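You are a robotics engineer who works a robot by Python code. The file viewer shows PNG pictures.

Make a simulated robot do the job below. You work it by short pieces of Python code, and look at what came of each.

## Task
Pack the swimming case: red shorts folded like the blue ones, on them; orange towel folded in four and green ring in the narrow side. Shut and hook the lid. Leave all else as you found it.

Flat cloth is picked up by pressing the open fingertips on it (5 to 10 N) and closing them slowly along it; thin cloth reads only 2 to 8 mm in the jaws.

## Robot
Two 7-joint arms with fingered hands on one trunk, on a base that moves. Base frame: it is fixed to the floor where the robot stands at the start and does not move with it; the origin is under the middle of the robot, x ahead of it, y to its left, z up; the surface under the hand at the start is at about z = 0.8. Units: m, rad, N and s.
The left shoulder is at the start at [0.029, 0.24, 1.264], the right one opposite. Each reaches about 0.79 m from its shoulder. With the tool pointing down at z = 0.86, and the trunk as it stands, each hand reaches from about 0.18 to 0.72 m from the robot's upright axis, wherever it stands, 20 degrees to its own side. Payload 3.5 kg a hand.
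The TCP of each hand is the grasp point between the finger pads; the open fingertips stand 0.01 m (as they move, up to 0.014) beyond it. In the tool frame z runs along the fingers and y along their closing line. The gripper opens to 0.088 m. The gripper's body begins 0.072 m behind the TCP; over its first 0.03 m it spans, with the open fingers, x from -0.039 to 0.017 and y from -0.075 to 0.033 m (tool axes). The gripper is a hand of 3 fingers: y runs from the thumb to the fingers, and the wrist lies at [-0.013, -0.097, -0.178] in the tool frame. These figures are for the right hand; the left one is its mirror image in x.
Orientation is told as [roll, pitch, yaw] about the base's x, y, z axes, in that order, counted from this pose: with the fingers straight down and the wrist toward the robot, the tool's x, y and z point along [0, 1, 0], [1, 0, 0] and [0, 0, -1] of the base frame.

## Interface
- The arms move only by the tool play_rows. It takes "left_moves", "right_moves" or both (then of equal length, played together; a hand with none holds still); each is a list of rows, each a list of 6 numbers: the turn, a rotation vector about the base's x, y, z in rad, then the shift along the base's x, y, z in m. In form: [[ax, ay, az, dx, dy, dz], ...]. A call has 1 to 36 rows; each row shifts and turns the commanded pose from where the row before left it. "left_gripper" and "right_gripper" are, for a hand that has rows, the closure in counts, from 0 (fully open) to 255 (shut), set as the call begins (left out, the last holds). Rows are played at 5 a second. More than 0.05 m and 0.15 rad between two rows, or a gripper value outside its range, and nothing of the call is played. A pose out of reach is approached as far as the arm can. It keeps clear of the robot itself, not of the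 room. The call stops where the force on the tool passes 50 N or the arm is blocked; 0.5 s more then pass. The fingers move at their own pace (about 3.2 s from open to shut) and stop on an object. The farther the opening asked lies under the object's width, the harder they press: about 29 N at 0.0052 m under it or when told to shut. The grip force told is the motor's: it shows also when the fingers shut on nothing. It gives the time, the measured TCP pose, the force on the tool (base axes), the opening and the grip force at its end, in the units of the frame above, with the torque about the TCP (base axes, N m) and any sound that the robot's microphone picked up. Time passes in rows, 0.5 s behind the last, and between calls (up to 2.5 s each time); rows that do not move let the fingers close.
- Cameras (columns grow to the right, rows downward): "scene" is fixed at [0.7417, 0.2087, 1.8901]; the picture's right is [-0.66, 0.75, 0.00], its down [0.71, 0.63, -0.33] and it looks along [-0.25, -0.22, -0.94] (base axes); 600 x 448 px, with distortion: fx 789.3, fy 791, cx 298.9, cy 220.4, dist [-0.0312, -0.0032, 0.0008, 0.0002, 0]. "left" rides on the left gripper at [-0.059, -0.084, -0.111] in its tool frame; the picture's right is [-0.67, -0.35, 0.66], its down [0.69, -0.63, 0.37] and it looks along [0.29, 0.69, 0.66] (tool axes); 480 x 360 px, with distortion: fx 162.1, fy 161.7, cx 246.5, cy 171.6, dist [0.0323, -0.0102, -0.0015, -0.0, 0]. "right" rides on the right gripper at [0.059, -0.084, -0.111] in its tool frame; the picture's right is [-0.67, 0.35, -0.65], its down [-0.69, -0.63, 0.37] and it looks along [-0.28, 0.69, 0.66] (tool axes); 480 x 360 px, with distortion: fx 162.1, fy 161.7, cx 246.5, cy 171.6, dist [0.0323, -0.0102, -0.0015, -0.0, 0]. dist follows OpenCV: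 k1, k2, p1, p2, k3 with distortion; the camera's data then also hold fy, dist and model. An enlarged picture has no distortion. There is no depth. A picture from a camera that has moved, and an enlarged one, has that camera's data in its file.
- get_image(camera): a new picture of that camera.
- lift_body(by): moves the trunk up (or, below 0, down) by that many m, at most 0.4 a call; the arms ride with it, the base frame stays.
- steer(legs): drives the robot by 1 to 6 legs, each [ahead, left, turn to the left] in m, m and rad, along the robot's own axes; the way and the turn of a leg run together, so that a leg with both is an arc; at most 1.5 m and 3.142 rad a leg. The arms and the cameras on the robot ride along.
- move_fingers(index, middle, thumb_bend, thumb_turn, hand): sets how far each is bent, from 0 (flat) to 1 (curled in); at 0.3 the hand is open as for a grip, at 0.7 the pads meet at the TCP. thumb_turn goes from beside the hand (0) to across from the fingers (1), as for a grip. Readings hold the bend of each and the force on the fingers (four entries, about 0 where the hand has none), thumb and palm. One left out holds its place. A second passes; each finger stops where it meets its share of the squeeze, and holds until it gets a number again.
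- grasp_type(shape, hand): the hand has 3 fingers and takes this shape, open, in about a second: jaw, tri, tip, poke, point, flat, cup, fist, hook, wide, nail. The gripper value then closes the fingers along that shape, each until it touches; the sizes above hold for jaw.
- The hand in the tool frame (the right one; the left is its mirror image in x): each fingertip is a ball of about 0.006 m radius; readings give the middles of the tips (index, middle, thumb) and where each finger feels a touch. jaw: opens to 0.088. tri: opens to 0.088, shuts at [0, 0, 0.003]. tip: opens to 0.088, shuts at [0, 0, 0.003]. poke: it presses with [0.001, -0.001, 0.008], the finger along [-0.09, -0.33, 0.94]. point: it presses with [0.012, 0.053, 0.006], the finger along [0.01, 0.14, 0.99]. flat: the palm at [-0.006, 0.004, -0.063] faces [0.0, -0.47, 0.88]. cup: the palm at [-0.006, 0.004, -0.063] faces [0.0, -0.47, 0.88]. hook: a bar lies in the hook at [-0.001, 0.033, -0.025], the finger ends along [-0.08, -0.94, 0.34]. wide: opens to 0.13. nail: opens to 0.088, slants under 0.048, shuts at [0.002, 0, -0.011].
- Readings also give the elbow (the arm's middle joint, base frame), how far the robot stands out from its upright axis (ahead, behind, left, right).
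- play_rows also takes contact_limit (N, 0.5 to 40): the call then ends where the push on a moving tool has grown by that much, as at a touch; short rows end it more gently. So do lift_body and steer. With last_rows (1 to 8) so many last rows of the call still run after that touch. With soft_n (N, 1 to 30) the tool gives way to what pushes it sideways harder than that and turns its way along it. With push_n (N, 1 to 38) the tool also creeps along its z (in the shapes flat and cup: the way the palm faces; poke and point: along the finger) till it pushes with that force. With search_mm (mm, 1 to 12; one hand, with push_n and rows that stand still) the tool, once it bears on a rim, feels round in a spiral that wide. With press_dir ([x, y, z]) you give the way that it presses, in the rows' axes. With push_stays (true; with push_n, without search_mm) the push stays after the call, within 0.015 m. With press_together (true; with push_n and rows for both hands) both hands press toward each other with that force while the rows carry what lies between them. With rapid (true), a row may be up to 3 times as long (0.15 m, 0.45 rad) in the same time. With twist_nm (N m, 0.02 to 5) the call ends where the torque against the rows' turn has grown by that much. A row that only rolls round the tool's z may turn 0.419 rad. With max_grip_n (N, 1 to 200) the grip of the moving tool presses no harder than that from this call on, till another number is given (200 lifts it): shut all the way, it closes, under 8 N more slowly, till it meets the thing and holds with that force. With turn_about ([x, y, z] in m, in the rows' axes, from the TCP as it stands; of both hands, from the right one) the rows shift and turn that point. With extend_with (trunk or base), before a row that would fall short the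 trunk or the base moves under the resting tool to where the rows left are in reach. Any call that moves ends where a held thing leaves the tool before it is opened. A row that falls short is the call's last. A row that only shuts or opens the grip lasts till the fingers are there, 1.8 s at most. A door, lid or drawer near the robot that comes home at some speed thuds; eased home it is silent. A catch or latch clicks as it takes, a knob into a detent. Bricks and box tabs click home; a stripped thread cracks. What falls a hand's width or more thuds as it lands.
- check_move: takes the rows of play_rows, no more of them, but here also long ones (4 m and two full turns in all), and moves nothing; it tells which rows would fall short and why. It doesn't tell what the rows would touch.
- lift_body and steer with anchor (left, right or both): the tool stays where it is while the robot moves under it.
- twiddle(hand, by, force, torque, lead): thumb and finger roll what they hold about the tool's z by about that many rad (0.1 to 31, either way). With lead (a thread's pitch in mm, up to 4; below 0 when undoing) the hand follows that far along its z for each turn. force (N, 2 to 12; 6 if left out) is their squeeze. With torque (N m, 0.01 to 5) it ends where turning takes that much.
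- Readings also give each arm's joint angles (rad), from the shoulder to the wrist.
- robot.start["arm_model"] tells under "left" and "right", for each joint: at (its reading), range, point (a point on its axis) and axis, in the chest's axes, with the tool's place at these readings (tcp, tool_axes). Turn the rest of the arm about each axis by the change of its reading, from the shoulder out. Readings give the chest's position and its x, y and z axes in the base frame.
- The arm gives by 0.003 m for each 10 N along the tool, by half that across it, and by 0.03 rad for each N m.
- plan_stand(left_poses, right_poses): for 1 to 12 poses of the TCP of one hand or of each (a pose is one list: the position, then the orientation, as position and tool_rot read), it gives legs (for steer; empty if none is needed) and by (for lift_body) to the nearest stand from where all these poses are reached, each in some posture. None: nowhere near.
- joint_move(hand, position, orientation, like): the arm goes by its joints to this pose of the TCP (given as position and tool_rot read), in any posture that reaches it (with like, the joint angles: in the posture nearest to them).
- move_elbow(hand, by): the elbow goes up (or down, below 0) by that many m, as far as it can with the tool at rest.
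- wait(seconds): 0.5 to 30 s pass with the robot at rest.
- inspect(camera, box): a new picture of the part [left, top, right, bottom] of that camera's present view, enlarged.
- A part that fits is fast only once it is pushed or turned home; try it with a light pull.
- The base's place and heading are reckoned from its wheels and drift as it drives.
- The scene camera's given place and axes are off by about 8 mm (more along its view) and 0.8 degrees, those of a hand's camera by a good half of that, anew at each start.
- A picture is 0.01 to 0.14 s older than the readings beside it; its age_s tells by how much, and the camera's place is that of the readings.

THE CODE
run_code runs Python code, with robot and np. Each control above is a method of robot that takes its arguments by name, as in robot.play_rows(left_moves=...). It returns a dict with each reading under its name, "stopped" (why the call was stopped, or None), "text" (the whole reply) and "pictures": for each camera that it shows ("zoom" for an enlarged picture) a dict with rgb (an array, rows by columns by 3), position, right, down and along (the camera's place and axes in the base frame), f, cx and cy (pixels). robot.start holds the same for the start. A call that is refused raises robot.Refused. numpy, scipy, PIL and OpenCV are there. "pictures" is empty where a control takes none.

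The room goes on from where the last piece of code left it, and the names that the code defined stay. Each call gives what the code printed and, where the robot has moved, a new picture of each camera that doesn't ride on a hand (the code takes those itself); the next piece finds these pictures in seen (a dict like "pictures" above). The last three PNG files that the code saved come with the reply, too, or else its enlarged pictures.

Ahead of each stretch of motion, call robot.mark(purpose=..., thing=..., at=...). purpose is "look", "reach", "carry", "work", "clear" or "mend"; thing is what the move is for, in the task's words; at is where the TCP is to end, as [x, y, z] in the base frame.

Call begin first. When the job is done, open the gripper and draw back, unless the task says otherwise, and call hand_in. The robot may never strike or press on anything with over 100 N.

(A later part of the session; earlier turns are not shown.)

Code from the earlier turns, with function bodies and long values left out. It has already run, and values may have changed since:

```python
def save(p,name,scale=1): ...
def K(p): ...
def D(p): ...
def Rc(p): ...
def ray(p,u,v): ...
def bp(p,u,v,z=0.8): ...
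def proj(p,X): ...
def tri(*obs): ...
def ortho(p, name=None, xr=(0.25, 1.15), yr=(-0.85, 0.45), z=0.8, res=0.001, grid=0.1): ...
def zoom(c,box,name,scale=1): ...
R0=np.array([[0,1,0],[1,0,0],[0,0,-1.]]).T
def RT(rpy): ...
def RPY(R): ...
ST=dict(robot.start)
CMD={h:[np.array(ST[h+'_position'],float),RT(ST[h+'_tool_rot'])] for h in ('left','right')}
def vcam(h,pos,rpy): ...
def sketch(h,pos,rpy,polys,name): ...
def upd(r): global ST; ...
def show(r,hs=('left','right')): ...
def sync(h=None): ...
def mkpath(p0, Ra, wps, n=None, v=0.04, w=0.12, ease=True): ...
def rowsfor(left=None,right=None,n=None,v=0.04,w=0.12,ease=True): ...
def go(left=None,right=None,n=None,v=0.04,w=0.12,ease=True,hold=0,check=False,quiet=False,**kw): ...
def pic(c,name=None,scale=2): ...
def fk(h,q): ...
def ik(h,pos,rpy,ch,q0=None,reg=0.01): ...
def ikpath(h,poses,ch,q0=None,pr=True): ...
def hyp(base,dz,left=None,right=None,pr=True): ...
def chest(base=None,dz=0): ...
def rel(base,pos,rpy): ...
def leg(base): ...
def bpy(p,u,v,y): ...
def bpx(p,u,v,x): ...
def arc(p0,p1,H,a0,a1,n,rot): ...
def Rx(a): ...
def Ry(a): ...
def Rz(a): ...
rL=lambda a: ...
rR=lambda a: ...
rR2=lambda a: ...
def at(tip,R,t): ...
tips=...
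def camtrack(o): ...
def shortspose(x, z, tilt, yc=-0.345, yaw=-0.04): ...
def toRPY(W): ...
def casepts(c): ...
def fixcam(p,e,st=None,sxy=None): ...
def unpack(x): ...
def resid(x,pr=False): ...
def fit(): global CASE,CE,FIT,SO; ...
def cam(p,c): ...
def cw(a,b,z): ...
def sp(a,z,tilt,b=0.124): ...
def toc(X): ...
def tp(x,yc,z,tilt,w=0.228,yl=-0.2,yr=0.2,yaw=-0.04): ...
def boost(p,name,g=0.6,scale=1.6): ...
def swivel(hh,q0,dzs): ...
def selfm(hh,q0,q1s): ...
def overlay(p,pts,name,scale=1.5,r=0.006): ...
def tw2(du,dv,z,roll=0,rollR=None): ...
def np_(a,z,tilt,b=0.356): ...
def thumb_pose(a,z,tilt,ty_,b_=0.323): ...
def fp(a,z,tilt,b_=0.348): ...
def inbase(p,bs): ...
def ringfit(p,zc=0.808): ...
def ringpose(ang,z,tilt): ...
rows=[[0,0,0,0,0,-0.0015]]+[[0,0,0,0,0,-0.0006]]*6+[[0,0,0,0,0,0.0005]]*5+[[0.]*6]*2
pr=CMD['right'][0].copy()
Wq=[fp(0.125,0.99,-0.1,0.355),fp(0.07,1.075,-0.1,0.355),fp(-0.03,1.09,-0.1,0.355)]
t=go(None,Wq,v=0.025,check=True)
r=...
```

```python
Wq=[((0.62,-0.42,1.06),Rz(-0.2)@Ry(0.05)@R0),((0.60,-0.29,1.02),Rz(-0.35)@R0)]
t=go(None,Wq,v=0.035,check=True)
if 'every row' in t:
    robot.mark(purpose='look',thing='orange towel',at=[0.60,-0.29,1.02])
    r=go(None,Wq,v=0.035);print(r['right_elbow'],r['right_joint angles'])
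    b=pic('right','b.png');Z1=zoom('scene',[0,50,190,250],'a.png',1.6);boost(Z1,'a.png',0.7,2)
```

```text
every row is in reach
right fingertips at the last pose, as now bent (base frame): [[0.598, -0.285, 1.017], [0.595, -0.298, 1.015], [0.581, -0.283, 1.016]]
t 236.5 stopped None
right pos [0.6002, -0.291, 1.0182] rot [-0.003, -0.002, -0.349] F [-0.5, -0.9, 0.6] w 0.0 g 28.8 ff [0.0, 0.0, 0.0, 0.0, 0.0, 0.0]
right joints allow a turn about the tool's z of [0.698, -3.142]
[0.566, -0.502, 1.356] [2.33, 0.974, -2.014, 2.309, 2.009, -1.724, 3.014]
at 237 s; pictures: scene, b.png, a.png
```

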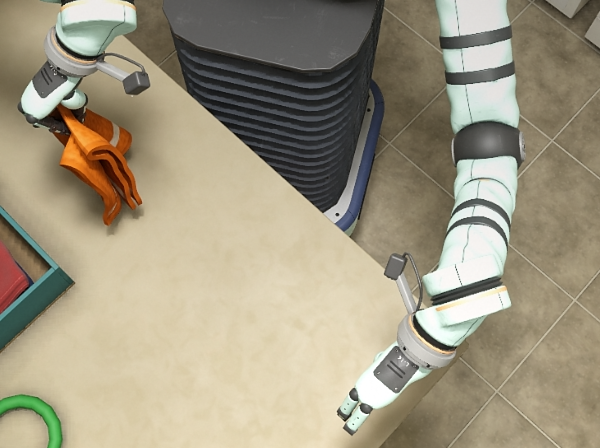

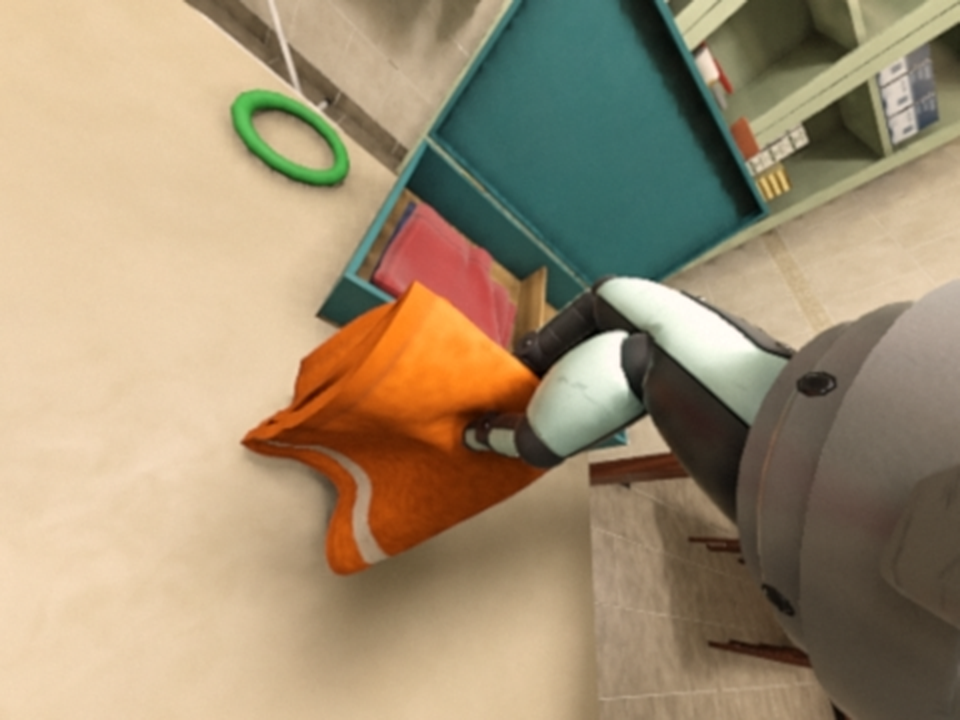

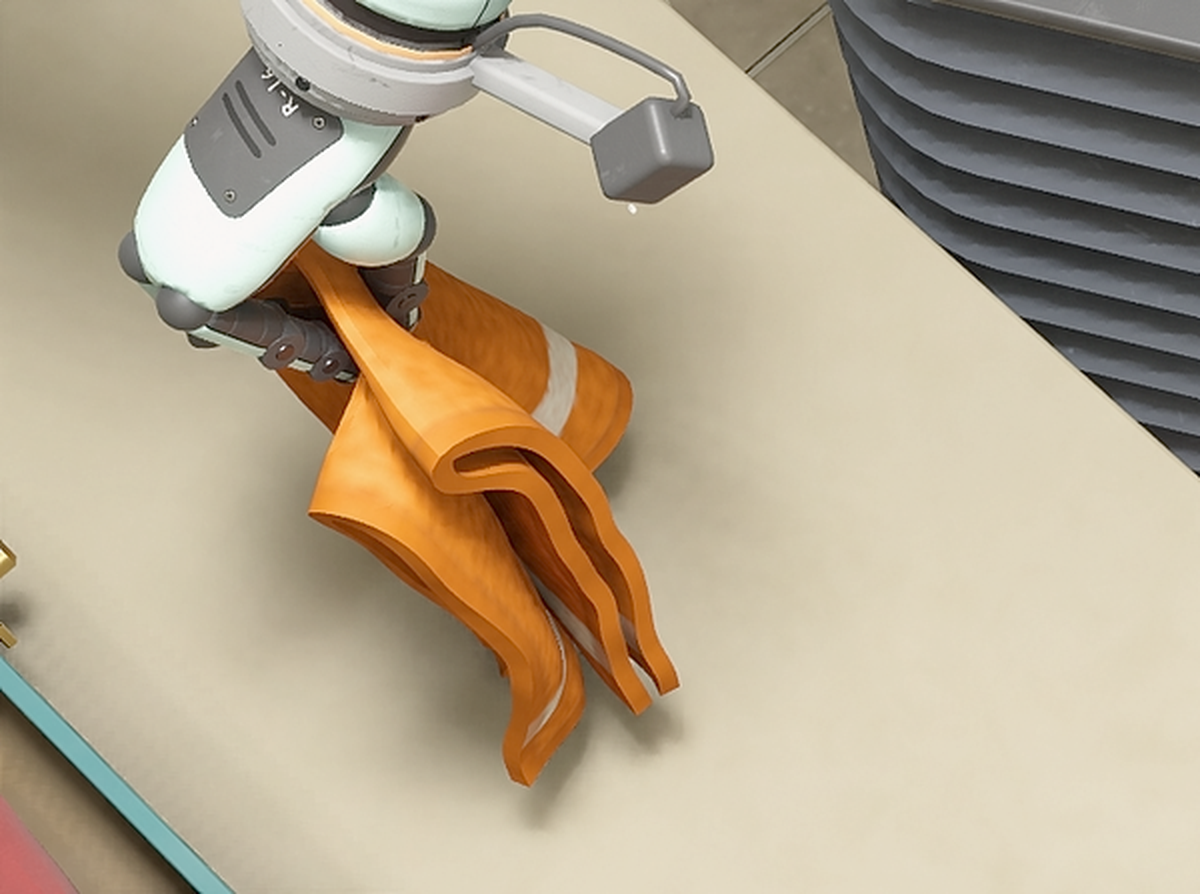

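```python
import inspect as _i, datetime
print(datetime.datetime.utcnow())
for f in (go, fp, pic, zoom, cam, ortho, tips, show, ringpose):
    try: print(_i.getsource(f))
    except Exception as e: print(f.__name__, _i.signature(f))
print(CMD)
S=pic('scene','s_now')
Rr=pic('right','r_now')
Ll=pic('left','l_now')
```

```text
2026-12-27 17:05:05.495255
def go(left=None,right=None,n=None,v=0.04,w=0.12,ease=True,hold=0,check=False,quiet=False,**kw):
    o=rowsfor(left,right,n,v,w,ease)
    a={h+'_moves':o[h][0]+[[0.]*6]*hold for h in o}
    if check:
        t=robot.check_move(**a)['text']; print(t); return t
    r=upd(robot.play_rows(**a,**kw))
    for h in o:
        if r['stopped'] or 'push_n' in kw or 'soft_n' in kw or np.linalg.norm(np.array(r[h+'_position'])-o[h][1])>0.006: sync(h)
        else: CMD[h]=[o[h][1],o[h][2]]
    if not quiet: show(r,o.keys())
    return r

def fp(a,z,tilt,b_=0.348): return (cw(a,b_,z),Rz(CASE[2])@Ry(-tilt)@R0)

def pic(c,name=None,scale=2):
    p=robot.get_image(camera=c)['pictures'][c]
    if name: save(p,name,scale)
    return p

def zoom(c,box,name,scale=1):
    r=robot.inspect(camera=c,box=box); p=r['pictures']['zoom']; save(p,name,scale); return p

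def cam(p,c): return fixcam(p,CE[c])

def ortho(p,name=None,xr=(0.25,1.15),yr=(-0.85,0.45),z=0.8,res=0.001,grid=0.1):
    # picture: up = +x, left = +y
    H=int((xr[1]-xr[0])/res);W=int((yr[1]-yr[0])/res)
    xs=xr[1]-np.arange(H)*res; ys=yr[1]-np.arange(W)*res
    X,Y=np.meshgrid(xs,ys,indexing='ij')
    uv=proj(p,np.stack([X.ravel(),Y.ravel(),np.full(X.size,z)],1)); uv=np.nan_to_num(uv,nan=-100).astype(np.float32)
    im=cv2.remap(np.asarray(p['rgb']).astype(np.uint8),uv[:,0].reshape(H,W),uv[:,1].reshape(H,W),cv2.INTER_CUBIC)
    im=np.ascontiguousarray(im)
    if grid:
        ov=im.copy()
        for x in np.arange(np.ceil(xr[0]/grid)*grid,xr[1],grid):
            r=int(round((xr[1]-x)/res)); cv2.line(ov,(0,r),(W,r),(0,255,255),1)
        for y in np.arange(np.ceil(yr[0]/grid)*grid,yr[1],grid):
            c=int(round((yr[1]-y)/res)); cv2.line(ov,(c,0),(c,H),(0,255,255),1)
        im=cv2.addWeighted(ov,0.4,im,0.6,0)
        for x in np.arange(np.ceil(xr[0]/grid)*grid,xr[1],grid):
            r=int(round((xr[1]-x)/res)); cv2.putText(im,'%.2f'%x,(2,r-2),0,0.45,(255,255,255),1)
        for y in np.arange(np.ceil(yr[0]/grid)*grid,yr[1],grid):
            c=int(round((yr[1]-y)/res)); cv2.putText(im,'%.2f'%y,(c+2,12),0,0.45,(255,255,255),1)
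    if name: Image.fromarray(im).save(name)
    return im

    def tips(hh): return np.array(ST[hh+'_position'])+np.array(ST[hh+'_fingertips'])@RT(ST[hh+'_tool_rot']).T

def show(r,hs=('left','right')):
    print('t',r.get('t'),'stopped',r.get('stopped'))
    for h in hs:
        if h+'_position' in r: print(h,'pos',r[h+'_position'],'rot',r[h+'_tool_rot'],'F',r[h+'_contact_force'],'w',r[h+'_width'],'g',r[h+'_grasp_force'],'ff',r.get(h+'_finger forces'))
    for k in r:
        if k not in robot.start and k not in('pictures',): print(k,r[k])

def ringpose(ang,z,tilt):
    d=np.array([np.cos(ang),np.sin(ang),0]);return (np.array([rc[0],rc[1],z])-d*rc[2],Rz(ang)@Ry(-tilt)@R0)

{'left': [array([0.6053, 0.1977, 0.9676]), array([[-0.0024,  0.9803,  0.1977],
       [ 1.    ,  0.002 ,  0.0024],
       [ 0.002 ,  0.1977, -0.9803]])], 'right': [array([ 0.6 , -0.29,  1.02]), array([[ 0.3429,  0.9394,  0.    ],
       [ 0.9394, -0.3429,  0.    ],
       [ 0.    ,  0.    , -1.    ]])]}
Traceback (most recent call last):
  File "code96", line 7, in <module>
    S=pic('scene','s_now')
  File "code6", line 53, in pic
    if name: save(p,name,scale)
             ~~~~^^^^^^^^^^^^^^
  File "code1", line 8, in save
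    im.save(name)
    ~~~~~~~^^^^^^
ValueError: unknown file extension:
at 237 s; pictures: none, as the robot has not moved
```

```python
S=pic('scene','s_now.png')
Rr=pic('right','r_now.png')
Ll=pic('left','l_now.png')
```

```text
at 237 s; pictures: s_now.png, r_now.png, l_now.png
```

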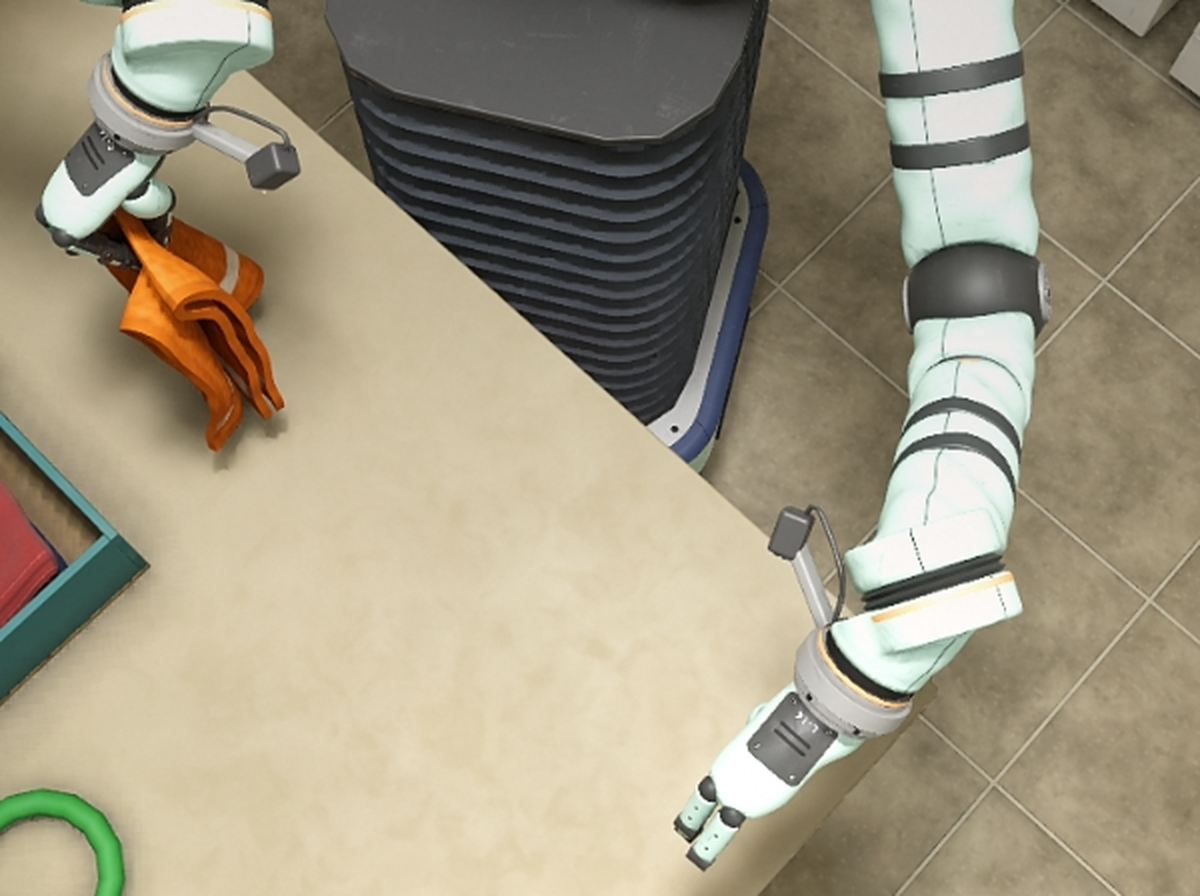

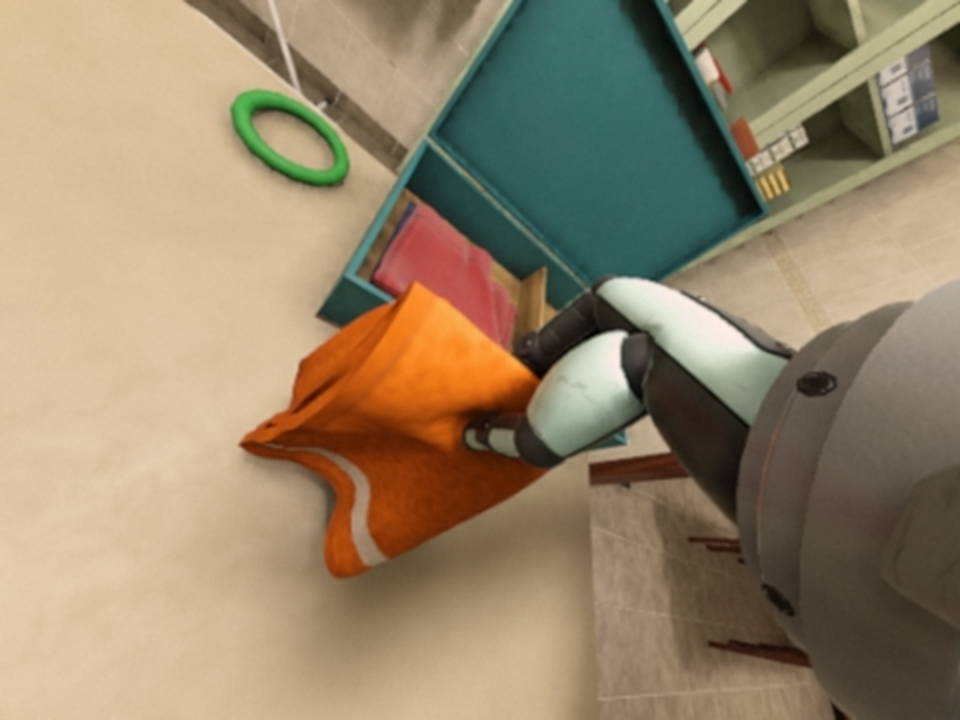

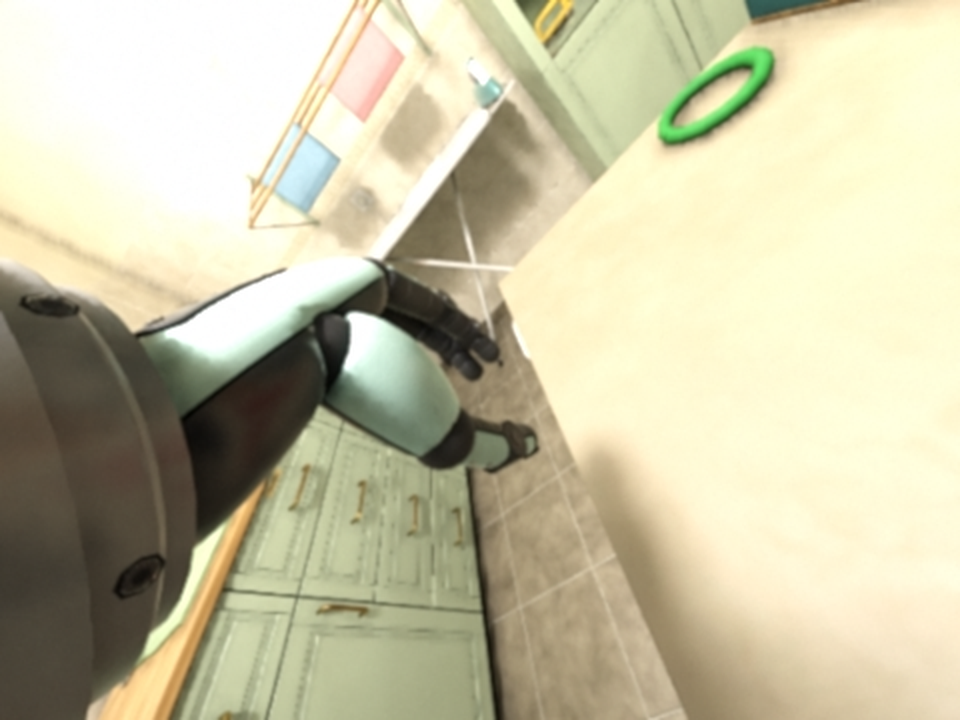

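```python
Wa=[(np.array([0.595,-0.42,1.05]),Rz(-0.15)@R0), fp(-0.09,1.03,0.0,0.356)]
Wb=[fp(0.0,0.99,0.1,0.356),fp(0.06,0.935,0.15,0.356),fp(0.11,0.87,0.15,0.356),fp(0.15,0.845,0.12,0.356),fp(0.21,0.838,0.1,0.356)]
t=go(right=Wa,check=True,v=0.03)
t=go(right=Wa+Wb,check=True,v=0.04)
print(Wa[1][0])
```

```text
right hand would fall short: row 4, 5, 6, 7, 8, 9, 10, 11 (row 4: joint 3, 4 at its end (1 is at the shoulder); short by 0.011 m and 0.017 rad; another posture of the arm reaches the last pose; with extend_with the robot looks for a place from which the rows are in reach)
right fingertips at the last pose, as now bent (base frame): [[0.619, -0.568, 1.027], [0.62, -0.582, 1.024], [0.602, -0.574, 1.026]]
right hand would fall short: row 4, 5, 6, 7, 8, 9 (row 4: joint 3, 4 at its end (1 is at the shoulder); short by 0.024 m and 0.035 rad; another posture of the arm reaches the last pose; with extend_with the robot looks for a place from which the rows are in reach)
right fingertips at the last pose, as now bent (base frame): [[0.919, -0.582, 0.835], [0.92, -0.596, 0.832], [0.902, -0.588, 0.832]]
[ 0.622  -0.5725  1.03  ]
at 237 s; pictures: scene
```

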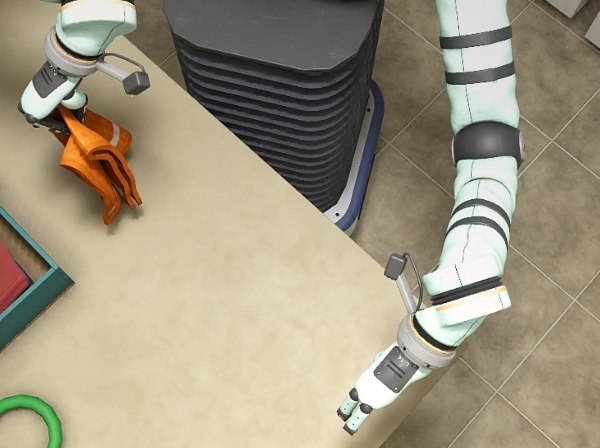

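```python
for tl,x,a0 in ((-0.15,0.60,-0.09),(-0.2,0.61,-0.085),(-0.1,0.62,-0.075)):
    Wa=[(np.array([x,-0.42,1.055]),Rz(-0.15)@Ry(-tl)@R0), fp(a0,1.03,tl,0.356)]
    print(tl,x,a0)
    t=go(right=Wa+Wb,check=True,v=0.03)
```

```text
-0.15 0.6 -0.09
right hand would fall short: row 7, 8, 9 (row 7: joint 3, 4 at its end (1 is at the shoulder); short by 0.021 m and 0.017 rad; another posture of the arm reaches the last pose; with extend_with the robot looks for a place from which the rows are in reach)
right fingertips at the last pose, as now bent (base frame): [[0.919, -0.582, 0.835], [0.92, -0.596, 0.832], [0.902, -0.588, 0.832]]
-0.2 0.61 -0.085
every row is in reach
right fingertips at the last pose, as now bent (base frame): [[0.918, -0.582, 0.835], [0.92, -0.596, 0.832], [0.902, -0.588, 0.832]]
-0.1 0.62 -0.075
every row is in reach
right fingertips at the last pose, as now bent (base frame): [[0.919, -0.582, 0.835], [0.92, -0.596, 0.832], [0.902, -0.588, 0.832]]
at 237 s; pictures: scene
```

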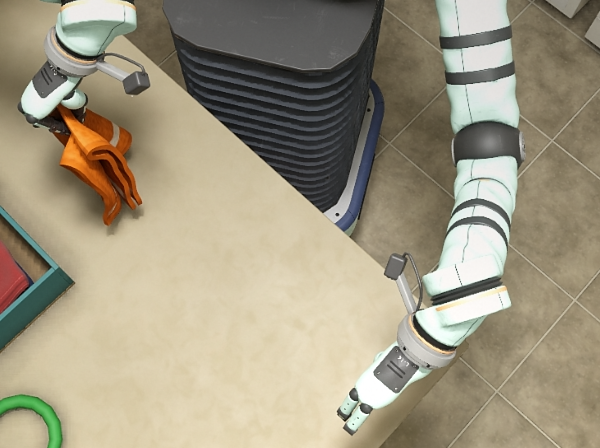

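```python
Wa=[(np.array([0.62,-0.42,1.055]),Rz(-0.15)@Ry(0.1)@R0), fp(-0.075,1.03,-0.1,0.356)]
robot.mark(purpose='carry',thing='orange towel',at=list(cw(0.21,0.356,0.838)))
r=go(right=Wa,v=0.025,hold=2)
print(ST['right_elbow'] if 'right_elbow' in ST else [k for k in ST if 'elbow' in k], ST.get('right_joints'))
B1=pic('right','b1.png'); B1l=pic('left','b1l.png')
```

```text
t 240.9 stopped None
right pos [0.6379, -0.5734, 1.0288] rot [-0.002, 0.099, -0.045] F [-0.9, -0.1, -0.7] w 0.0 g 29.3 ff [0.0, 0.0, 0.1, 0.0, 0.0, 0.0]
left_mean force [-1.15, 2.01, 1.5]
right_mean force [-0.81, 0.54, -0.25]
right joints allow a turn about the tool's z of [0.873, -1.92]
[0.373, -0.796, 1.157] None
at 241 s; pictures: scene, b1.png, b1l.png
```

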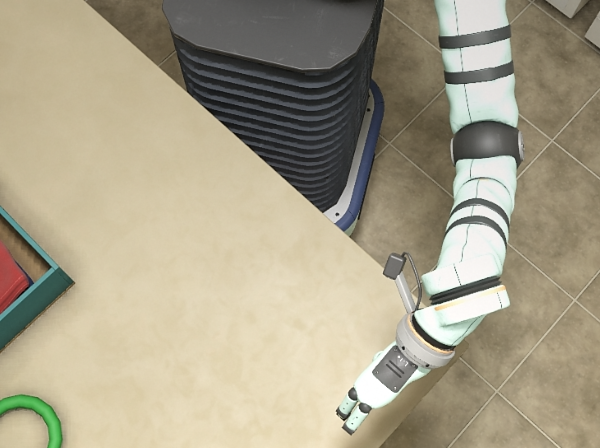

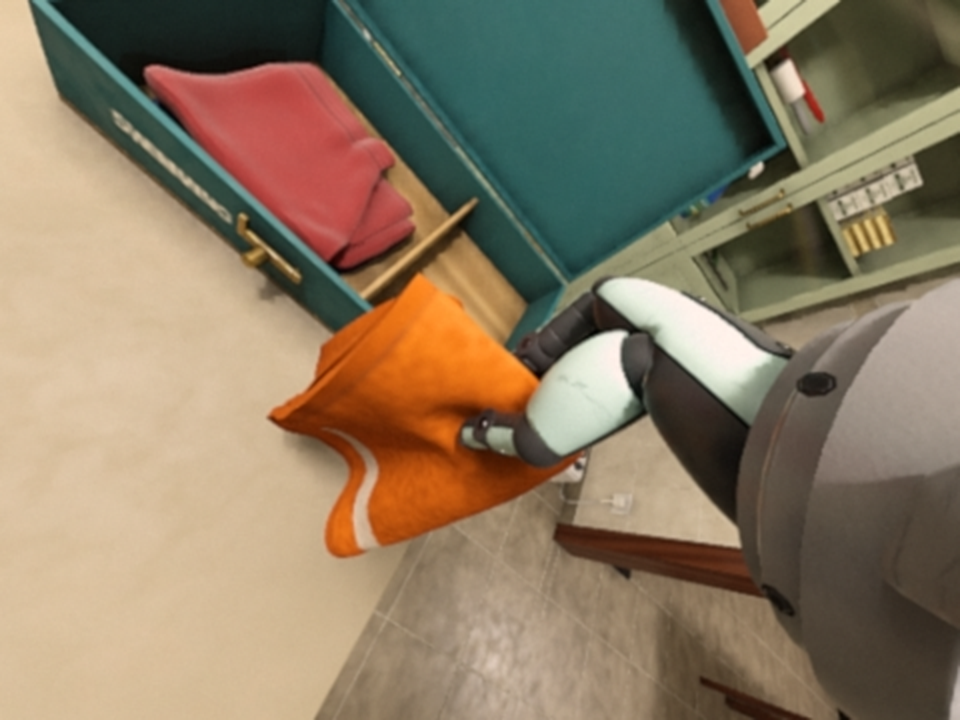

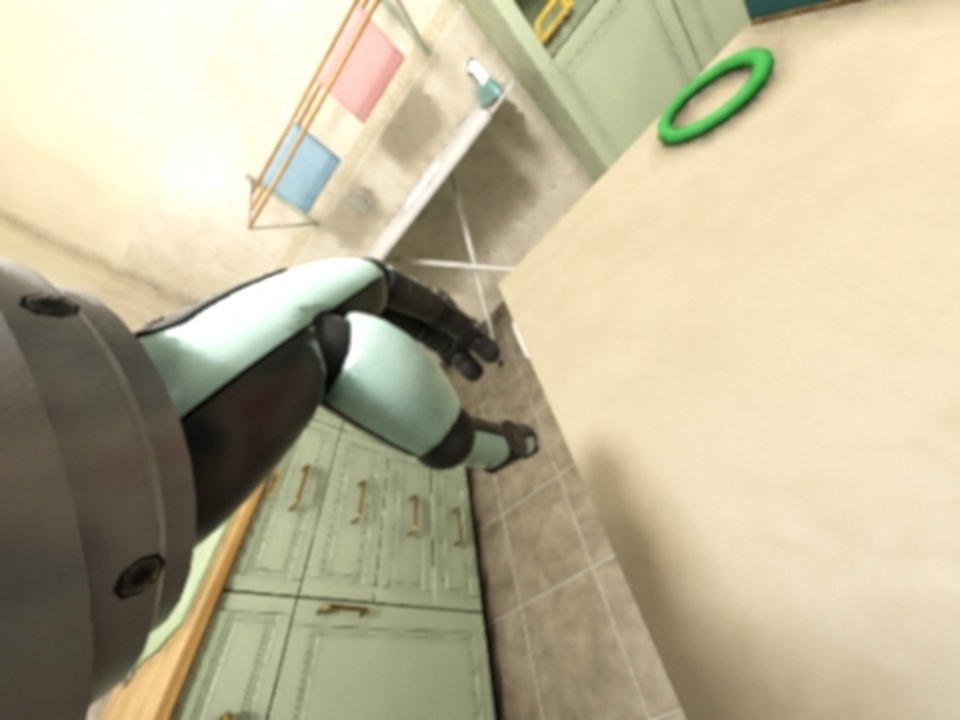

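```python
HK3=zoom('right',[100,90,180,150],'hk3.png')
Wb1=[fp(0.0,0.99,0.0,0.356),fp(0.06,0.935,0.1,0.356),fp(0.10,0.885,0.15,0.356)]
t=go(right=Wb1,check=True,v=0.02)
if 'every row' in t:
    r=go(right=Wb1,v=0.02)
B2=pic('right','b2.png')
```

```text
every row is in reach
right fingertips at the last pose, as now bent (base frame): [[0.81, -0.577, 0.882], [0.81, -0.591, 0.88], [0.793, -0.582, 0.878]]
t 245.3 stopped None
right pos [0.8128, -0.5818, 0.8826] rot [0.003, -0.15, -0.045] F [-0.3, -0.6, 0.9] w 0.0 g 29.0 ff [0.0, 0.0, 0.0, 0.0, 0.0, 0.0]
right joints allow a turn about the tool's z of [1.222, -0.524]
at 245 s; pictures: scene, hk3.png, b2.png
```

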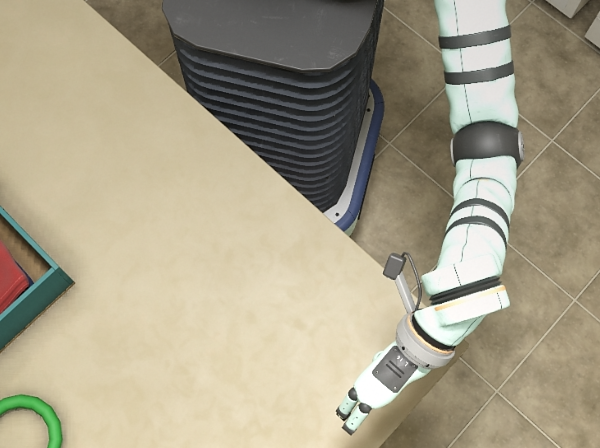

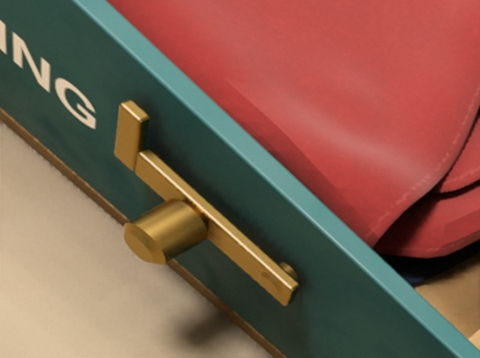

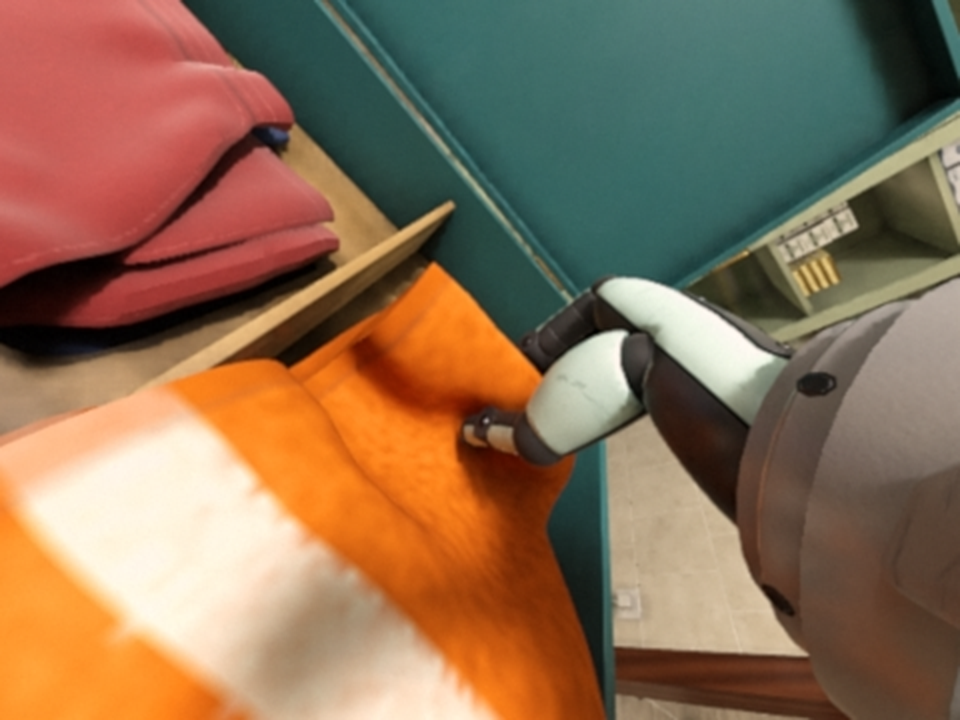

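```python
Wb2=[fp(0.15,0.862,0.15,0.357),fp(0.205,0.842,0.12,0.357)]
t=go(right=Wb2,check=True,v=0.015)
if 'every row' in t:
    r=go(right=Wb2,v=0.015,hold=1)
B3=pic('right','b3.png')
```

```text
every row is in reach
right fingertips at the last pose, as now bent (base frame): [[0.916, -0.583, 0.838], [0.916, -0.598, 0.836], [0.899, -0.588, 0.836]]
t 248.8 stopped None
right pos [0.9179, -0.5878, 0.84] rot [0.004, -0.126, -0.044] F [-0.5, 0.6, 1.1] w 0.0 g 29.0 ff [0.1, 0.0, 0.0, 0.1, 0.0, 0.0]
right joints allow a turn about the tool's z of [1.571, -1.222]
at 249 s; pictures: scene, b3.png
```

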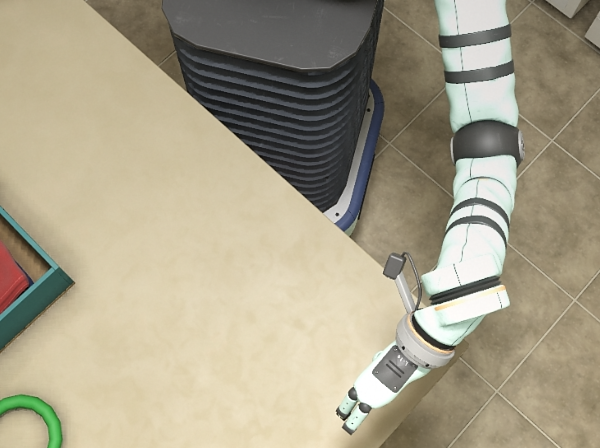

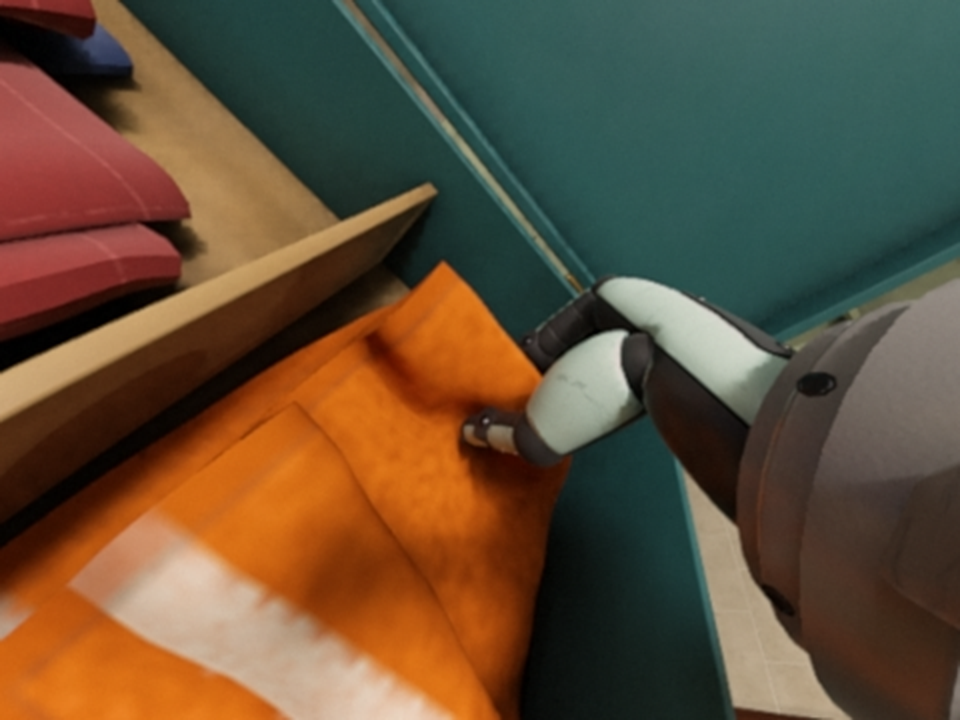

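```python
c=cam(B3,'right')
print('cam',toc(np.array(c['position'])))
for nm,(u,v) in dict(stripeL1=(155,512),stripeL2=(72,585),low=(8,615),ridgeL=(297,405),ridgeR=(490,700),corner=(445,262),stripeR=(450,715)).items():
    print(nm,[np.round(toc(bp(c,u/2,v/2,z)),3).tolist() for z in (0.815,0.835,0.86,0.88)])
Zb=zoom('right',[0,160,270,360],'zb.png',2)
```

```text
cam [0.1   0.297 0.942]
stripeL1 [[0.118, 0.293, 0.815], [0.115, 0.293, 0.835], [0.112, 0.294, 0.86], [0.109, 0.295, 0.88]]
stripeL2 [[0.101, 0.292, 0.815], [0.101, 0.293, 0.835], [0.101, 0.294, 0.86], [0.101, 0.295, 0.88]]
low [[0.094, 0.288, 0.815], [0.095, 0.29, 0.835], [0.096, 0.291, 0.86], [0.097, 0.293, 0.88]]
ridgeL [[0.16, 0.298, 0.815], [0.151, 0.298, 0.835], [0.139, 0.298, 0.86], [0.129, 0.298, 0.88]]
ridgeR [[0.118, 0.419, 0.815], [0.115, 0.4, 0.835], [0.112, 0.376, 0.86], [0.109, 0.356, 0.88]]
corner [[0.3, 0.299, 0.815], [0.268, 0.299, 0.835], [0.229, 0.298, 0.86], [0.197, 0.298, 0.88]]
stripeR [[0.11, 0.403, 0.815], [0.109, 0.386, 0.835], [0.107, 0.365, 0.86], [0.105, 0.348, 0.88]]
at 249 s; pictures: zb.png
```

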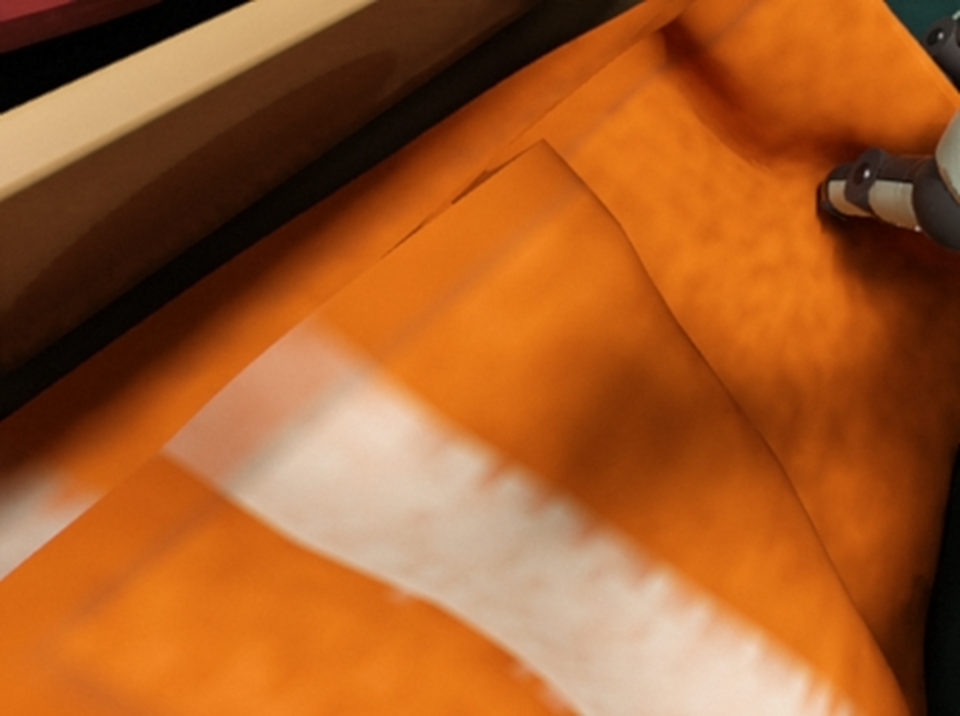

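```python
p0=robot.start['pictures']['scene']
o=ortho(cam(p0,'scene'),'o0.png',xr=(0.35,1.05),yr=(-0.4,0.35),z=0.805,res=0.0007,grid=0.05)
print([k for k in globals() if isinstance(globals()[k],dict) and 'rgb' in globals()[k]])
```

```text
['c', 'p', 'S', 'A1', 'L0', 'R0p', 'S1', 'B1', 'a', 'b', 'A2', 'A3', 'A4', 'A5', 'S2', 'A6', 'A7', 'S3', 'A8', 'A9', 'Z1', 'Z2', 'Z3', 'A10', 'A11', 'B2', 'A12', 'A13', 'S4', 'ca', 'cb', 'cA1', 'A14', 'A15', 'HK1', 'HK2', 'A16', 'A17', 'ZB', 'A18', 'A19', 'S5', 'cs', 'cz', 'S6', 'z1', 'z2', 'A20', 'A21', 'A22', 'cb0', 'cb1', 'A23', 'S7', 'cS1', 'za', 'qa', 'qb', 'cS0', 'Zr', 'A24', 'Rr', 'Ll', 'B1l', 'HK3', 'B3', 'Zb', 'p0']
at 249 s; pictures: o0.png
```

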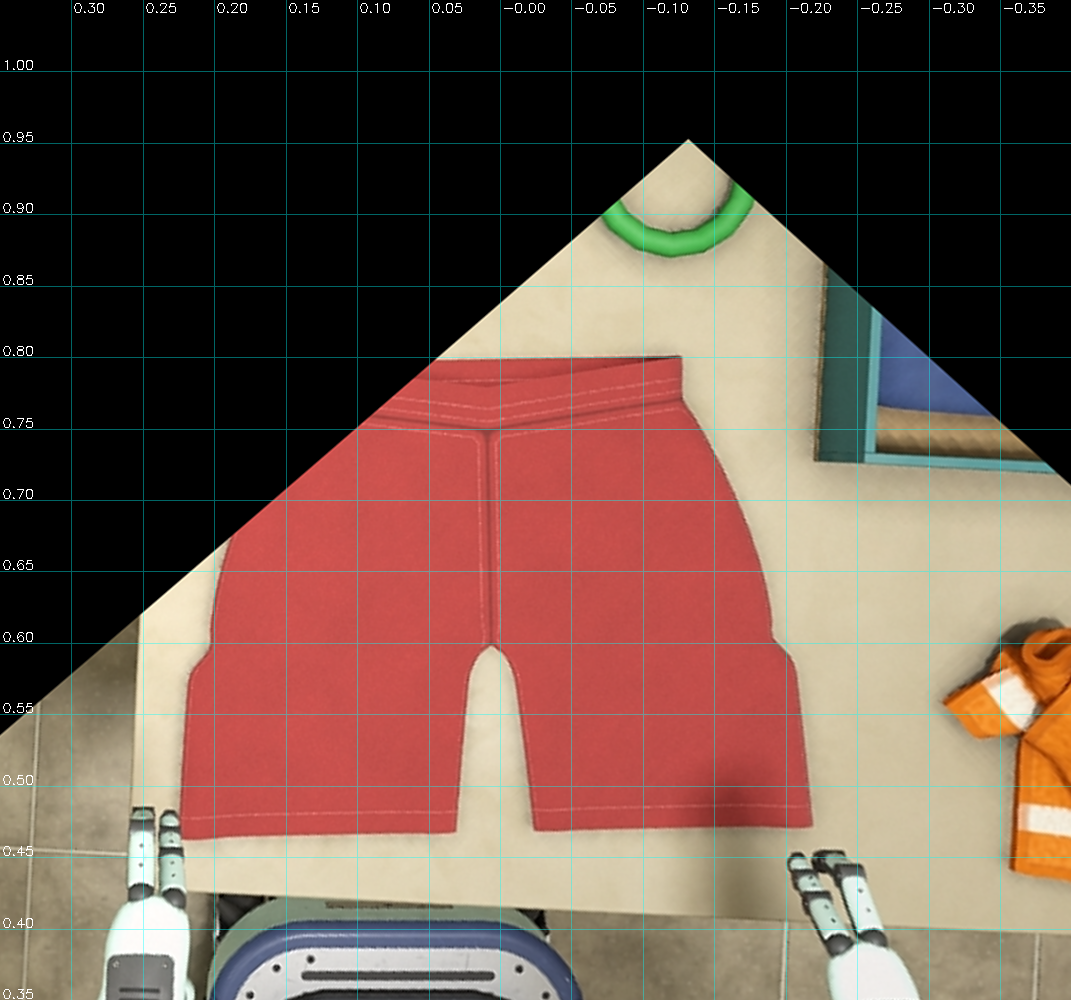

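```python
r=go(right=[fp(0.212,0.836,0.12,0.357)],n=2)
robot.mark(purpose='clear',thing='orange towel',at=list(cw(0.17,0.375,0.95)))
r=go(right=[fp(0.209,0.838,0.14,0.357)],n=7,right_gripper=140)
B4=pic('right','b4.png')
W=[fp(0.214,0.885,0.14,0.357),fp(0.16,0.95,0.1,0.372)]
t=go(right=W,check=True,v=0.025)
if 'every row' in t: r=go(right=W,v=0.025,hold=1)
B5=pic('right','b5.png')
```

```text
t 249.6 stopped None
right pos [0.9246, -0.5877, 0.8346] rot [0.004, -0.126, -0.044] F [-1.4, 1.0, 3.1] w 0.0 g 28.7 ff [0.1, 0.1, 0.0, 0.0, 0.0, 0.1]
right joints allow a turn about the tool's z of [1.571, -1.047]
t 251.5 stopped None
right pos [0.9215, -0.5882, 0.836] rot [-0.003, -0.14, -0.044] F [0.6, 0.9, 0.1] w 0.0266 g 4.2 ff [0.0, 0.0, 0.0, 0.0, 0.0, 0.0]
right joints allow a turn about the tool's z of [1.571, -1.047]
every row is in reach
right fingertips at the last pose, as now bent (base frame): [[0.887, -0.597, 0.947], [0.887, -0.611, 0.948], [0.857, -0.6, 0.946]]
t 253.8 stopped None
right pos [0.8722, -0.6011, 0.9477] rot [-0.002, -0.106, -0.045] F [-0.3, 1.2, 0.5] w 0.0395 g 0.1 ff [0.1, 0.1, 0.1, 0.0, 0.0, 0.0]
right joints allow a turn about the tool's z of [2.094, -0.175]
at 254 s; pictures: scene, b4.png, b5.png
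```

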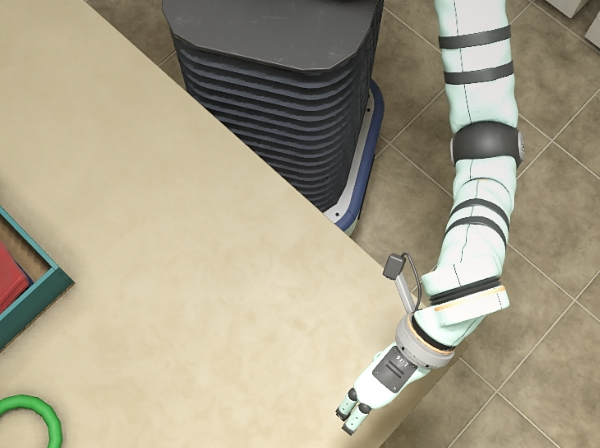

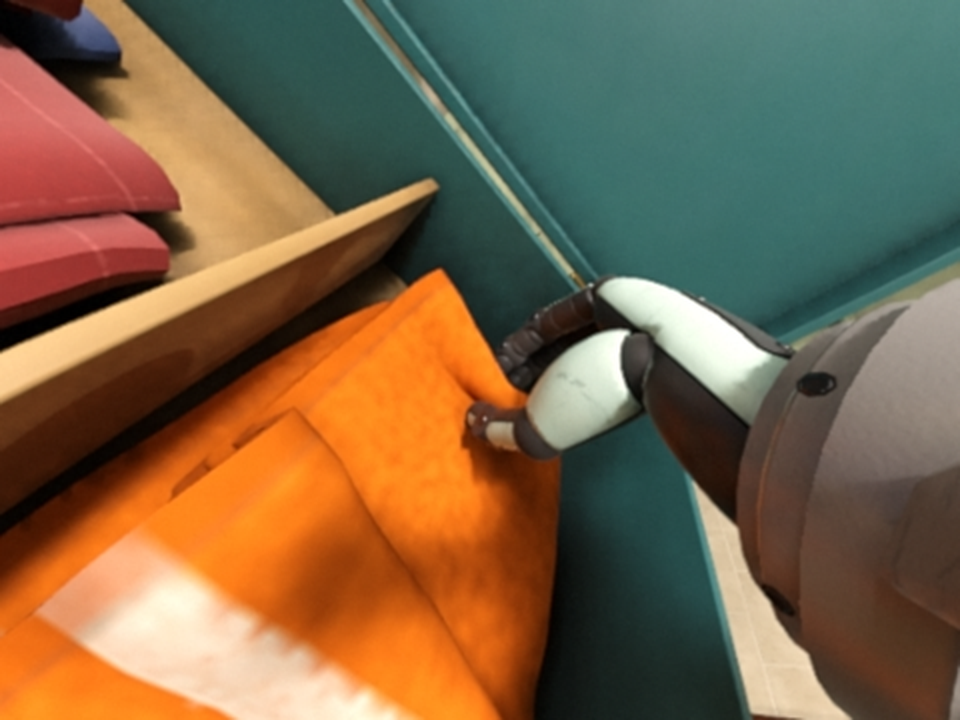

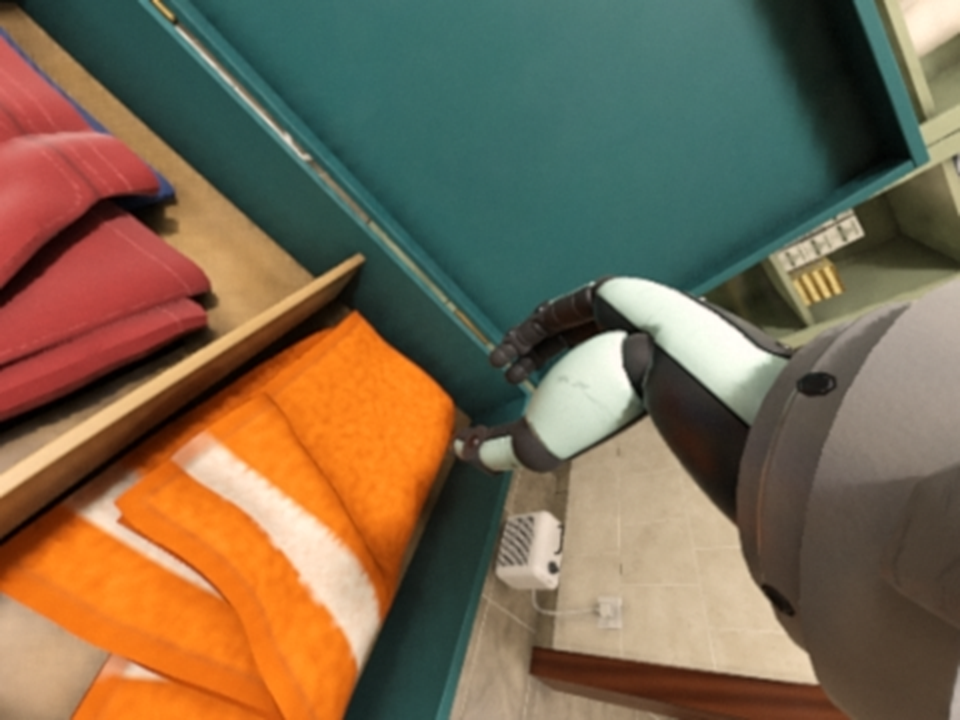

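```python
c=cam(B5,'right')
o=ortho(c,'o5.png',xr=(0.68,1.02),yr=(-0.72,-0.45),z=0.83,res=0.0004,grid=0.05)
Zb=zoom('right',[0,140,260,360],'zb.png',2)
print(toc(np.array(c['position'])))
```

```text
[0.057 0.312 1.051]
at 254 s; pictures: o5.png, zb.png
```

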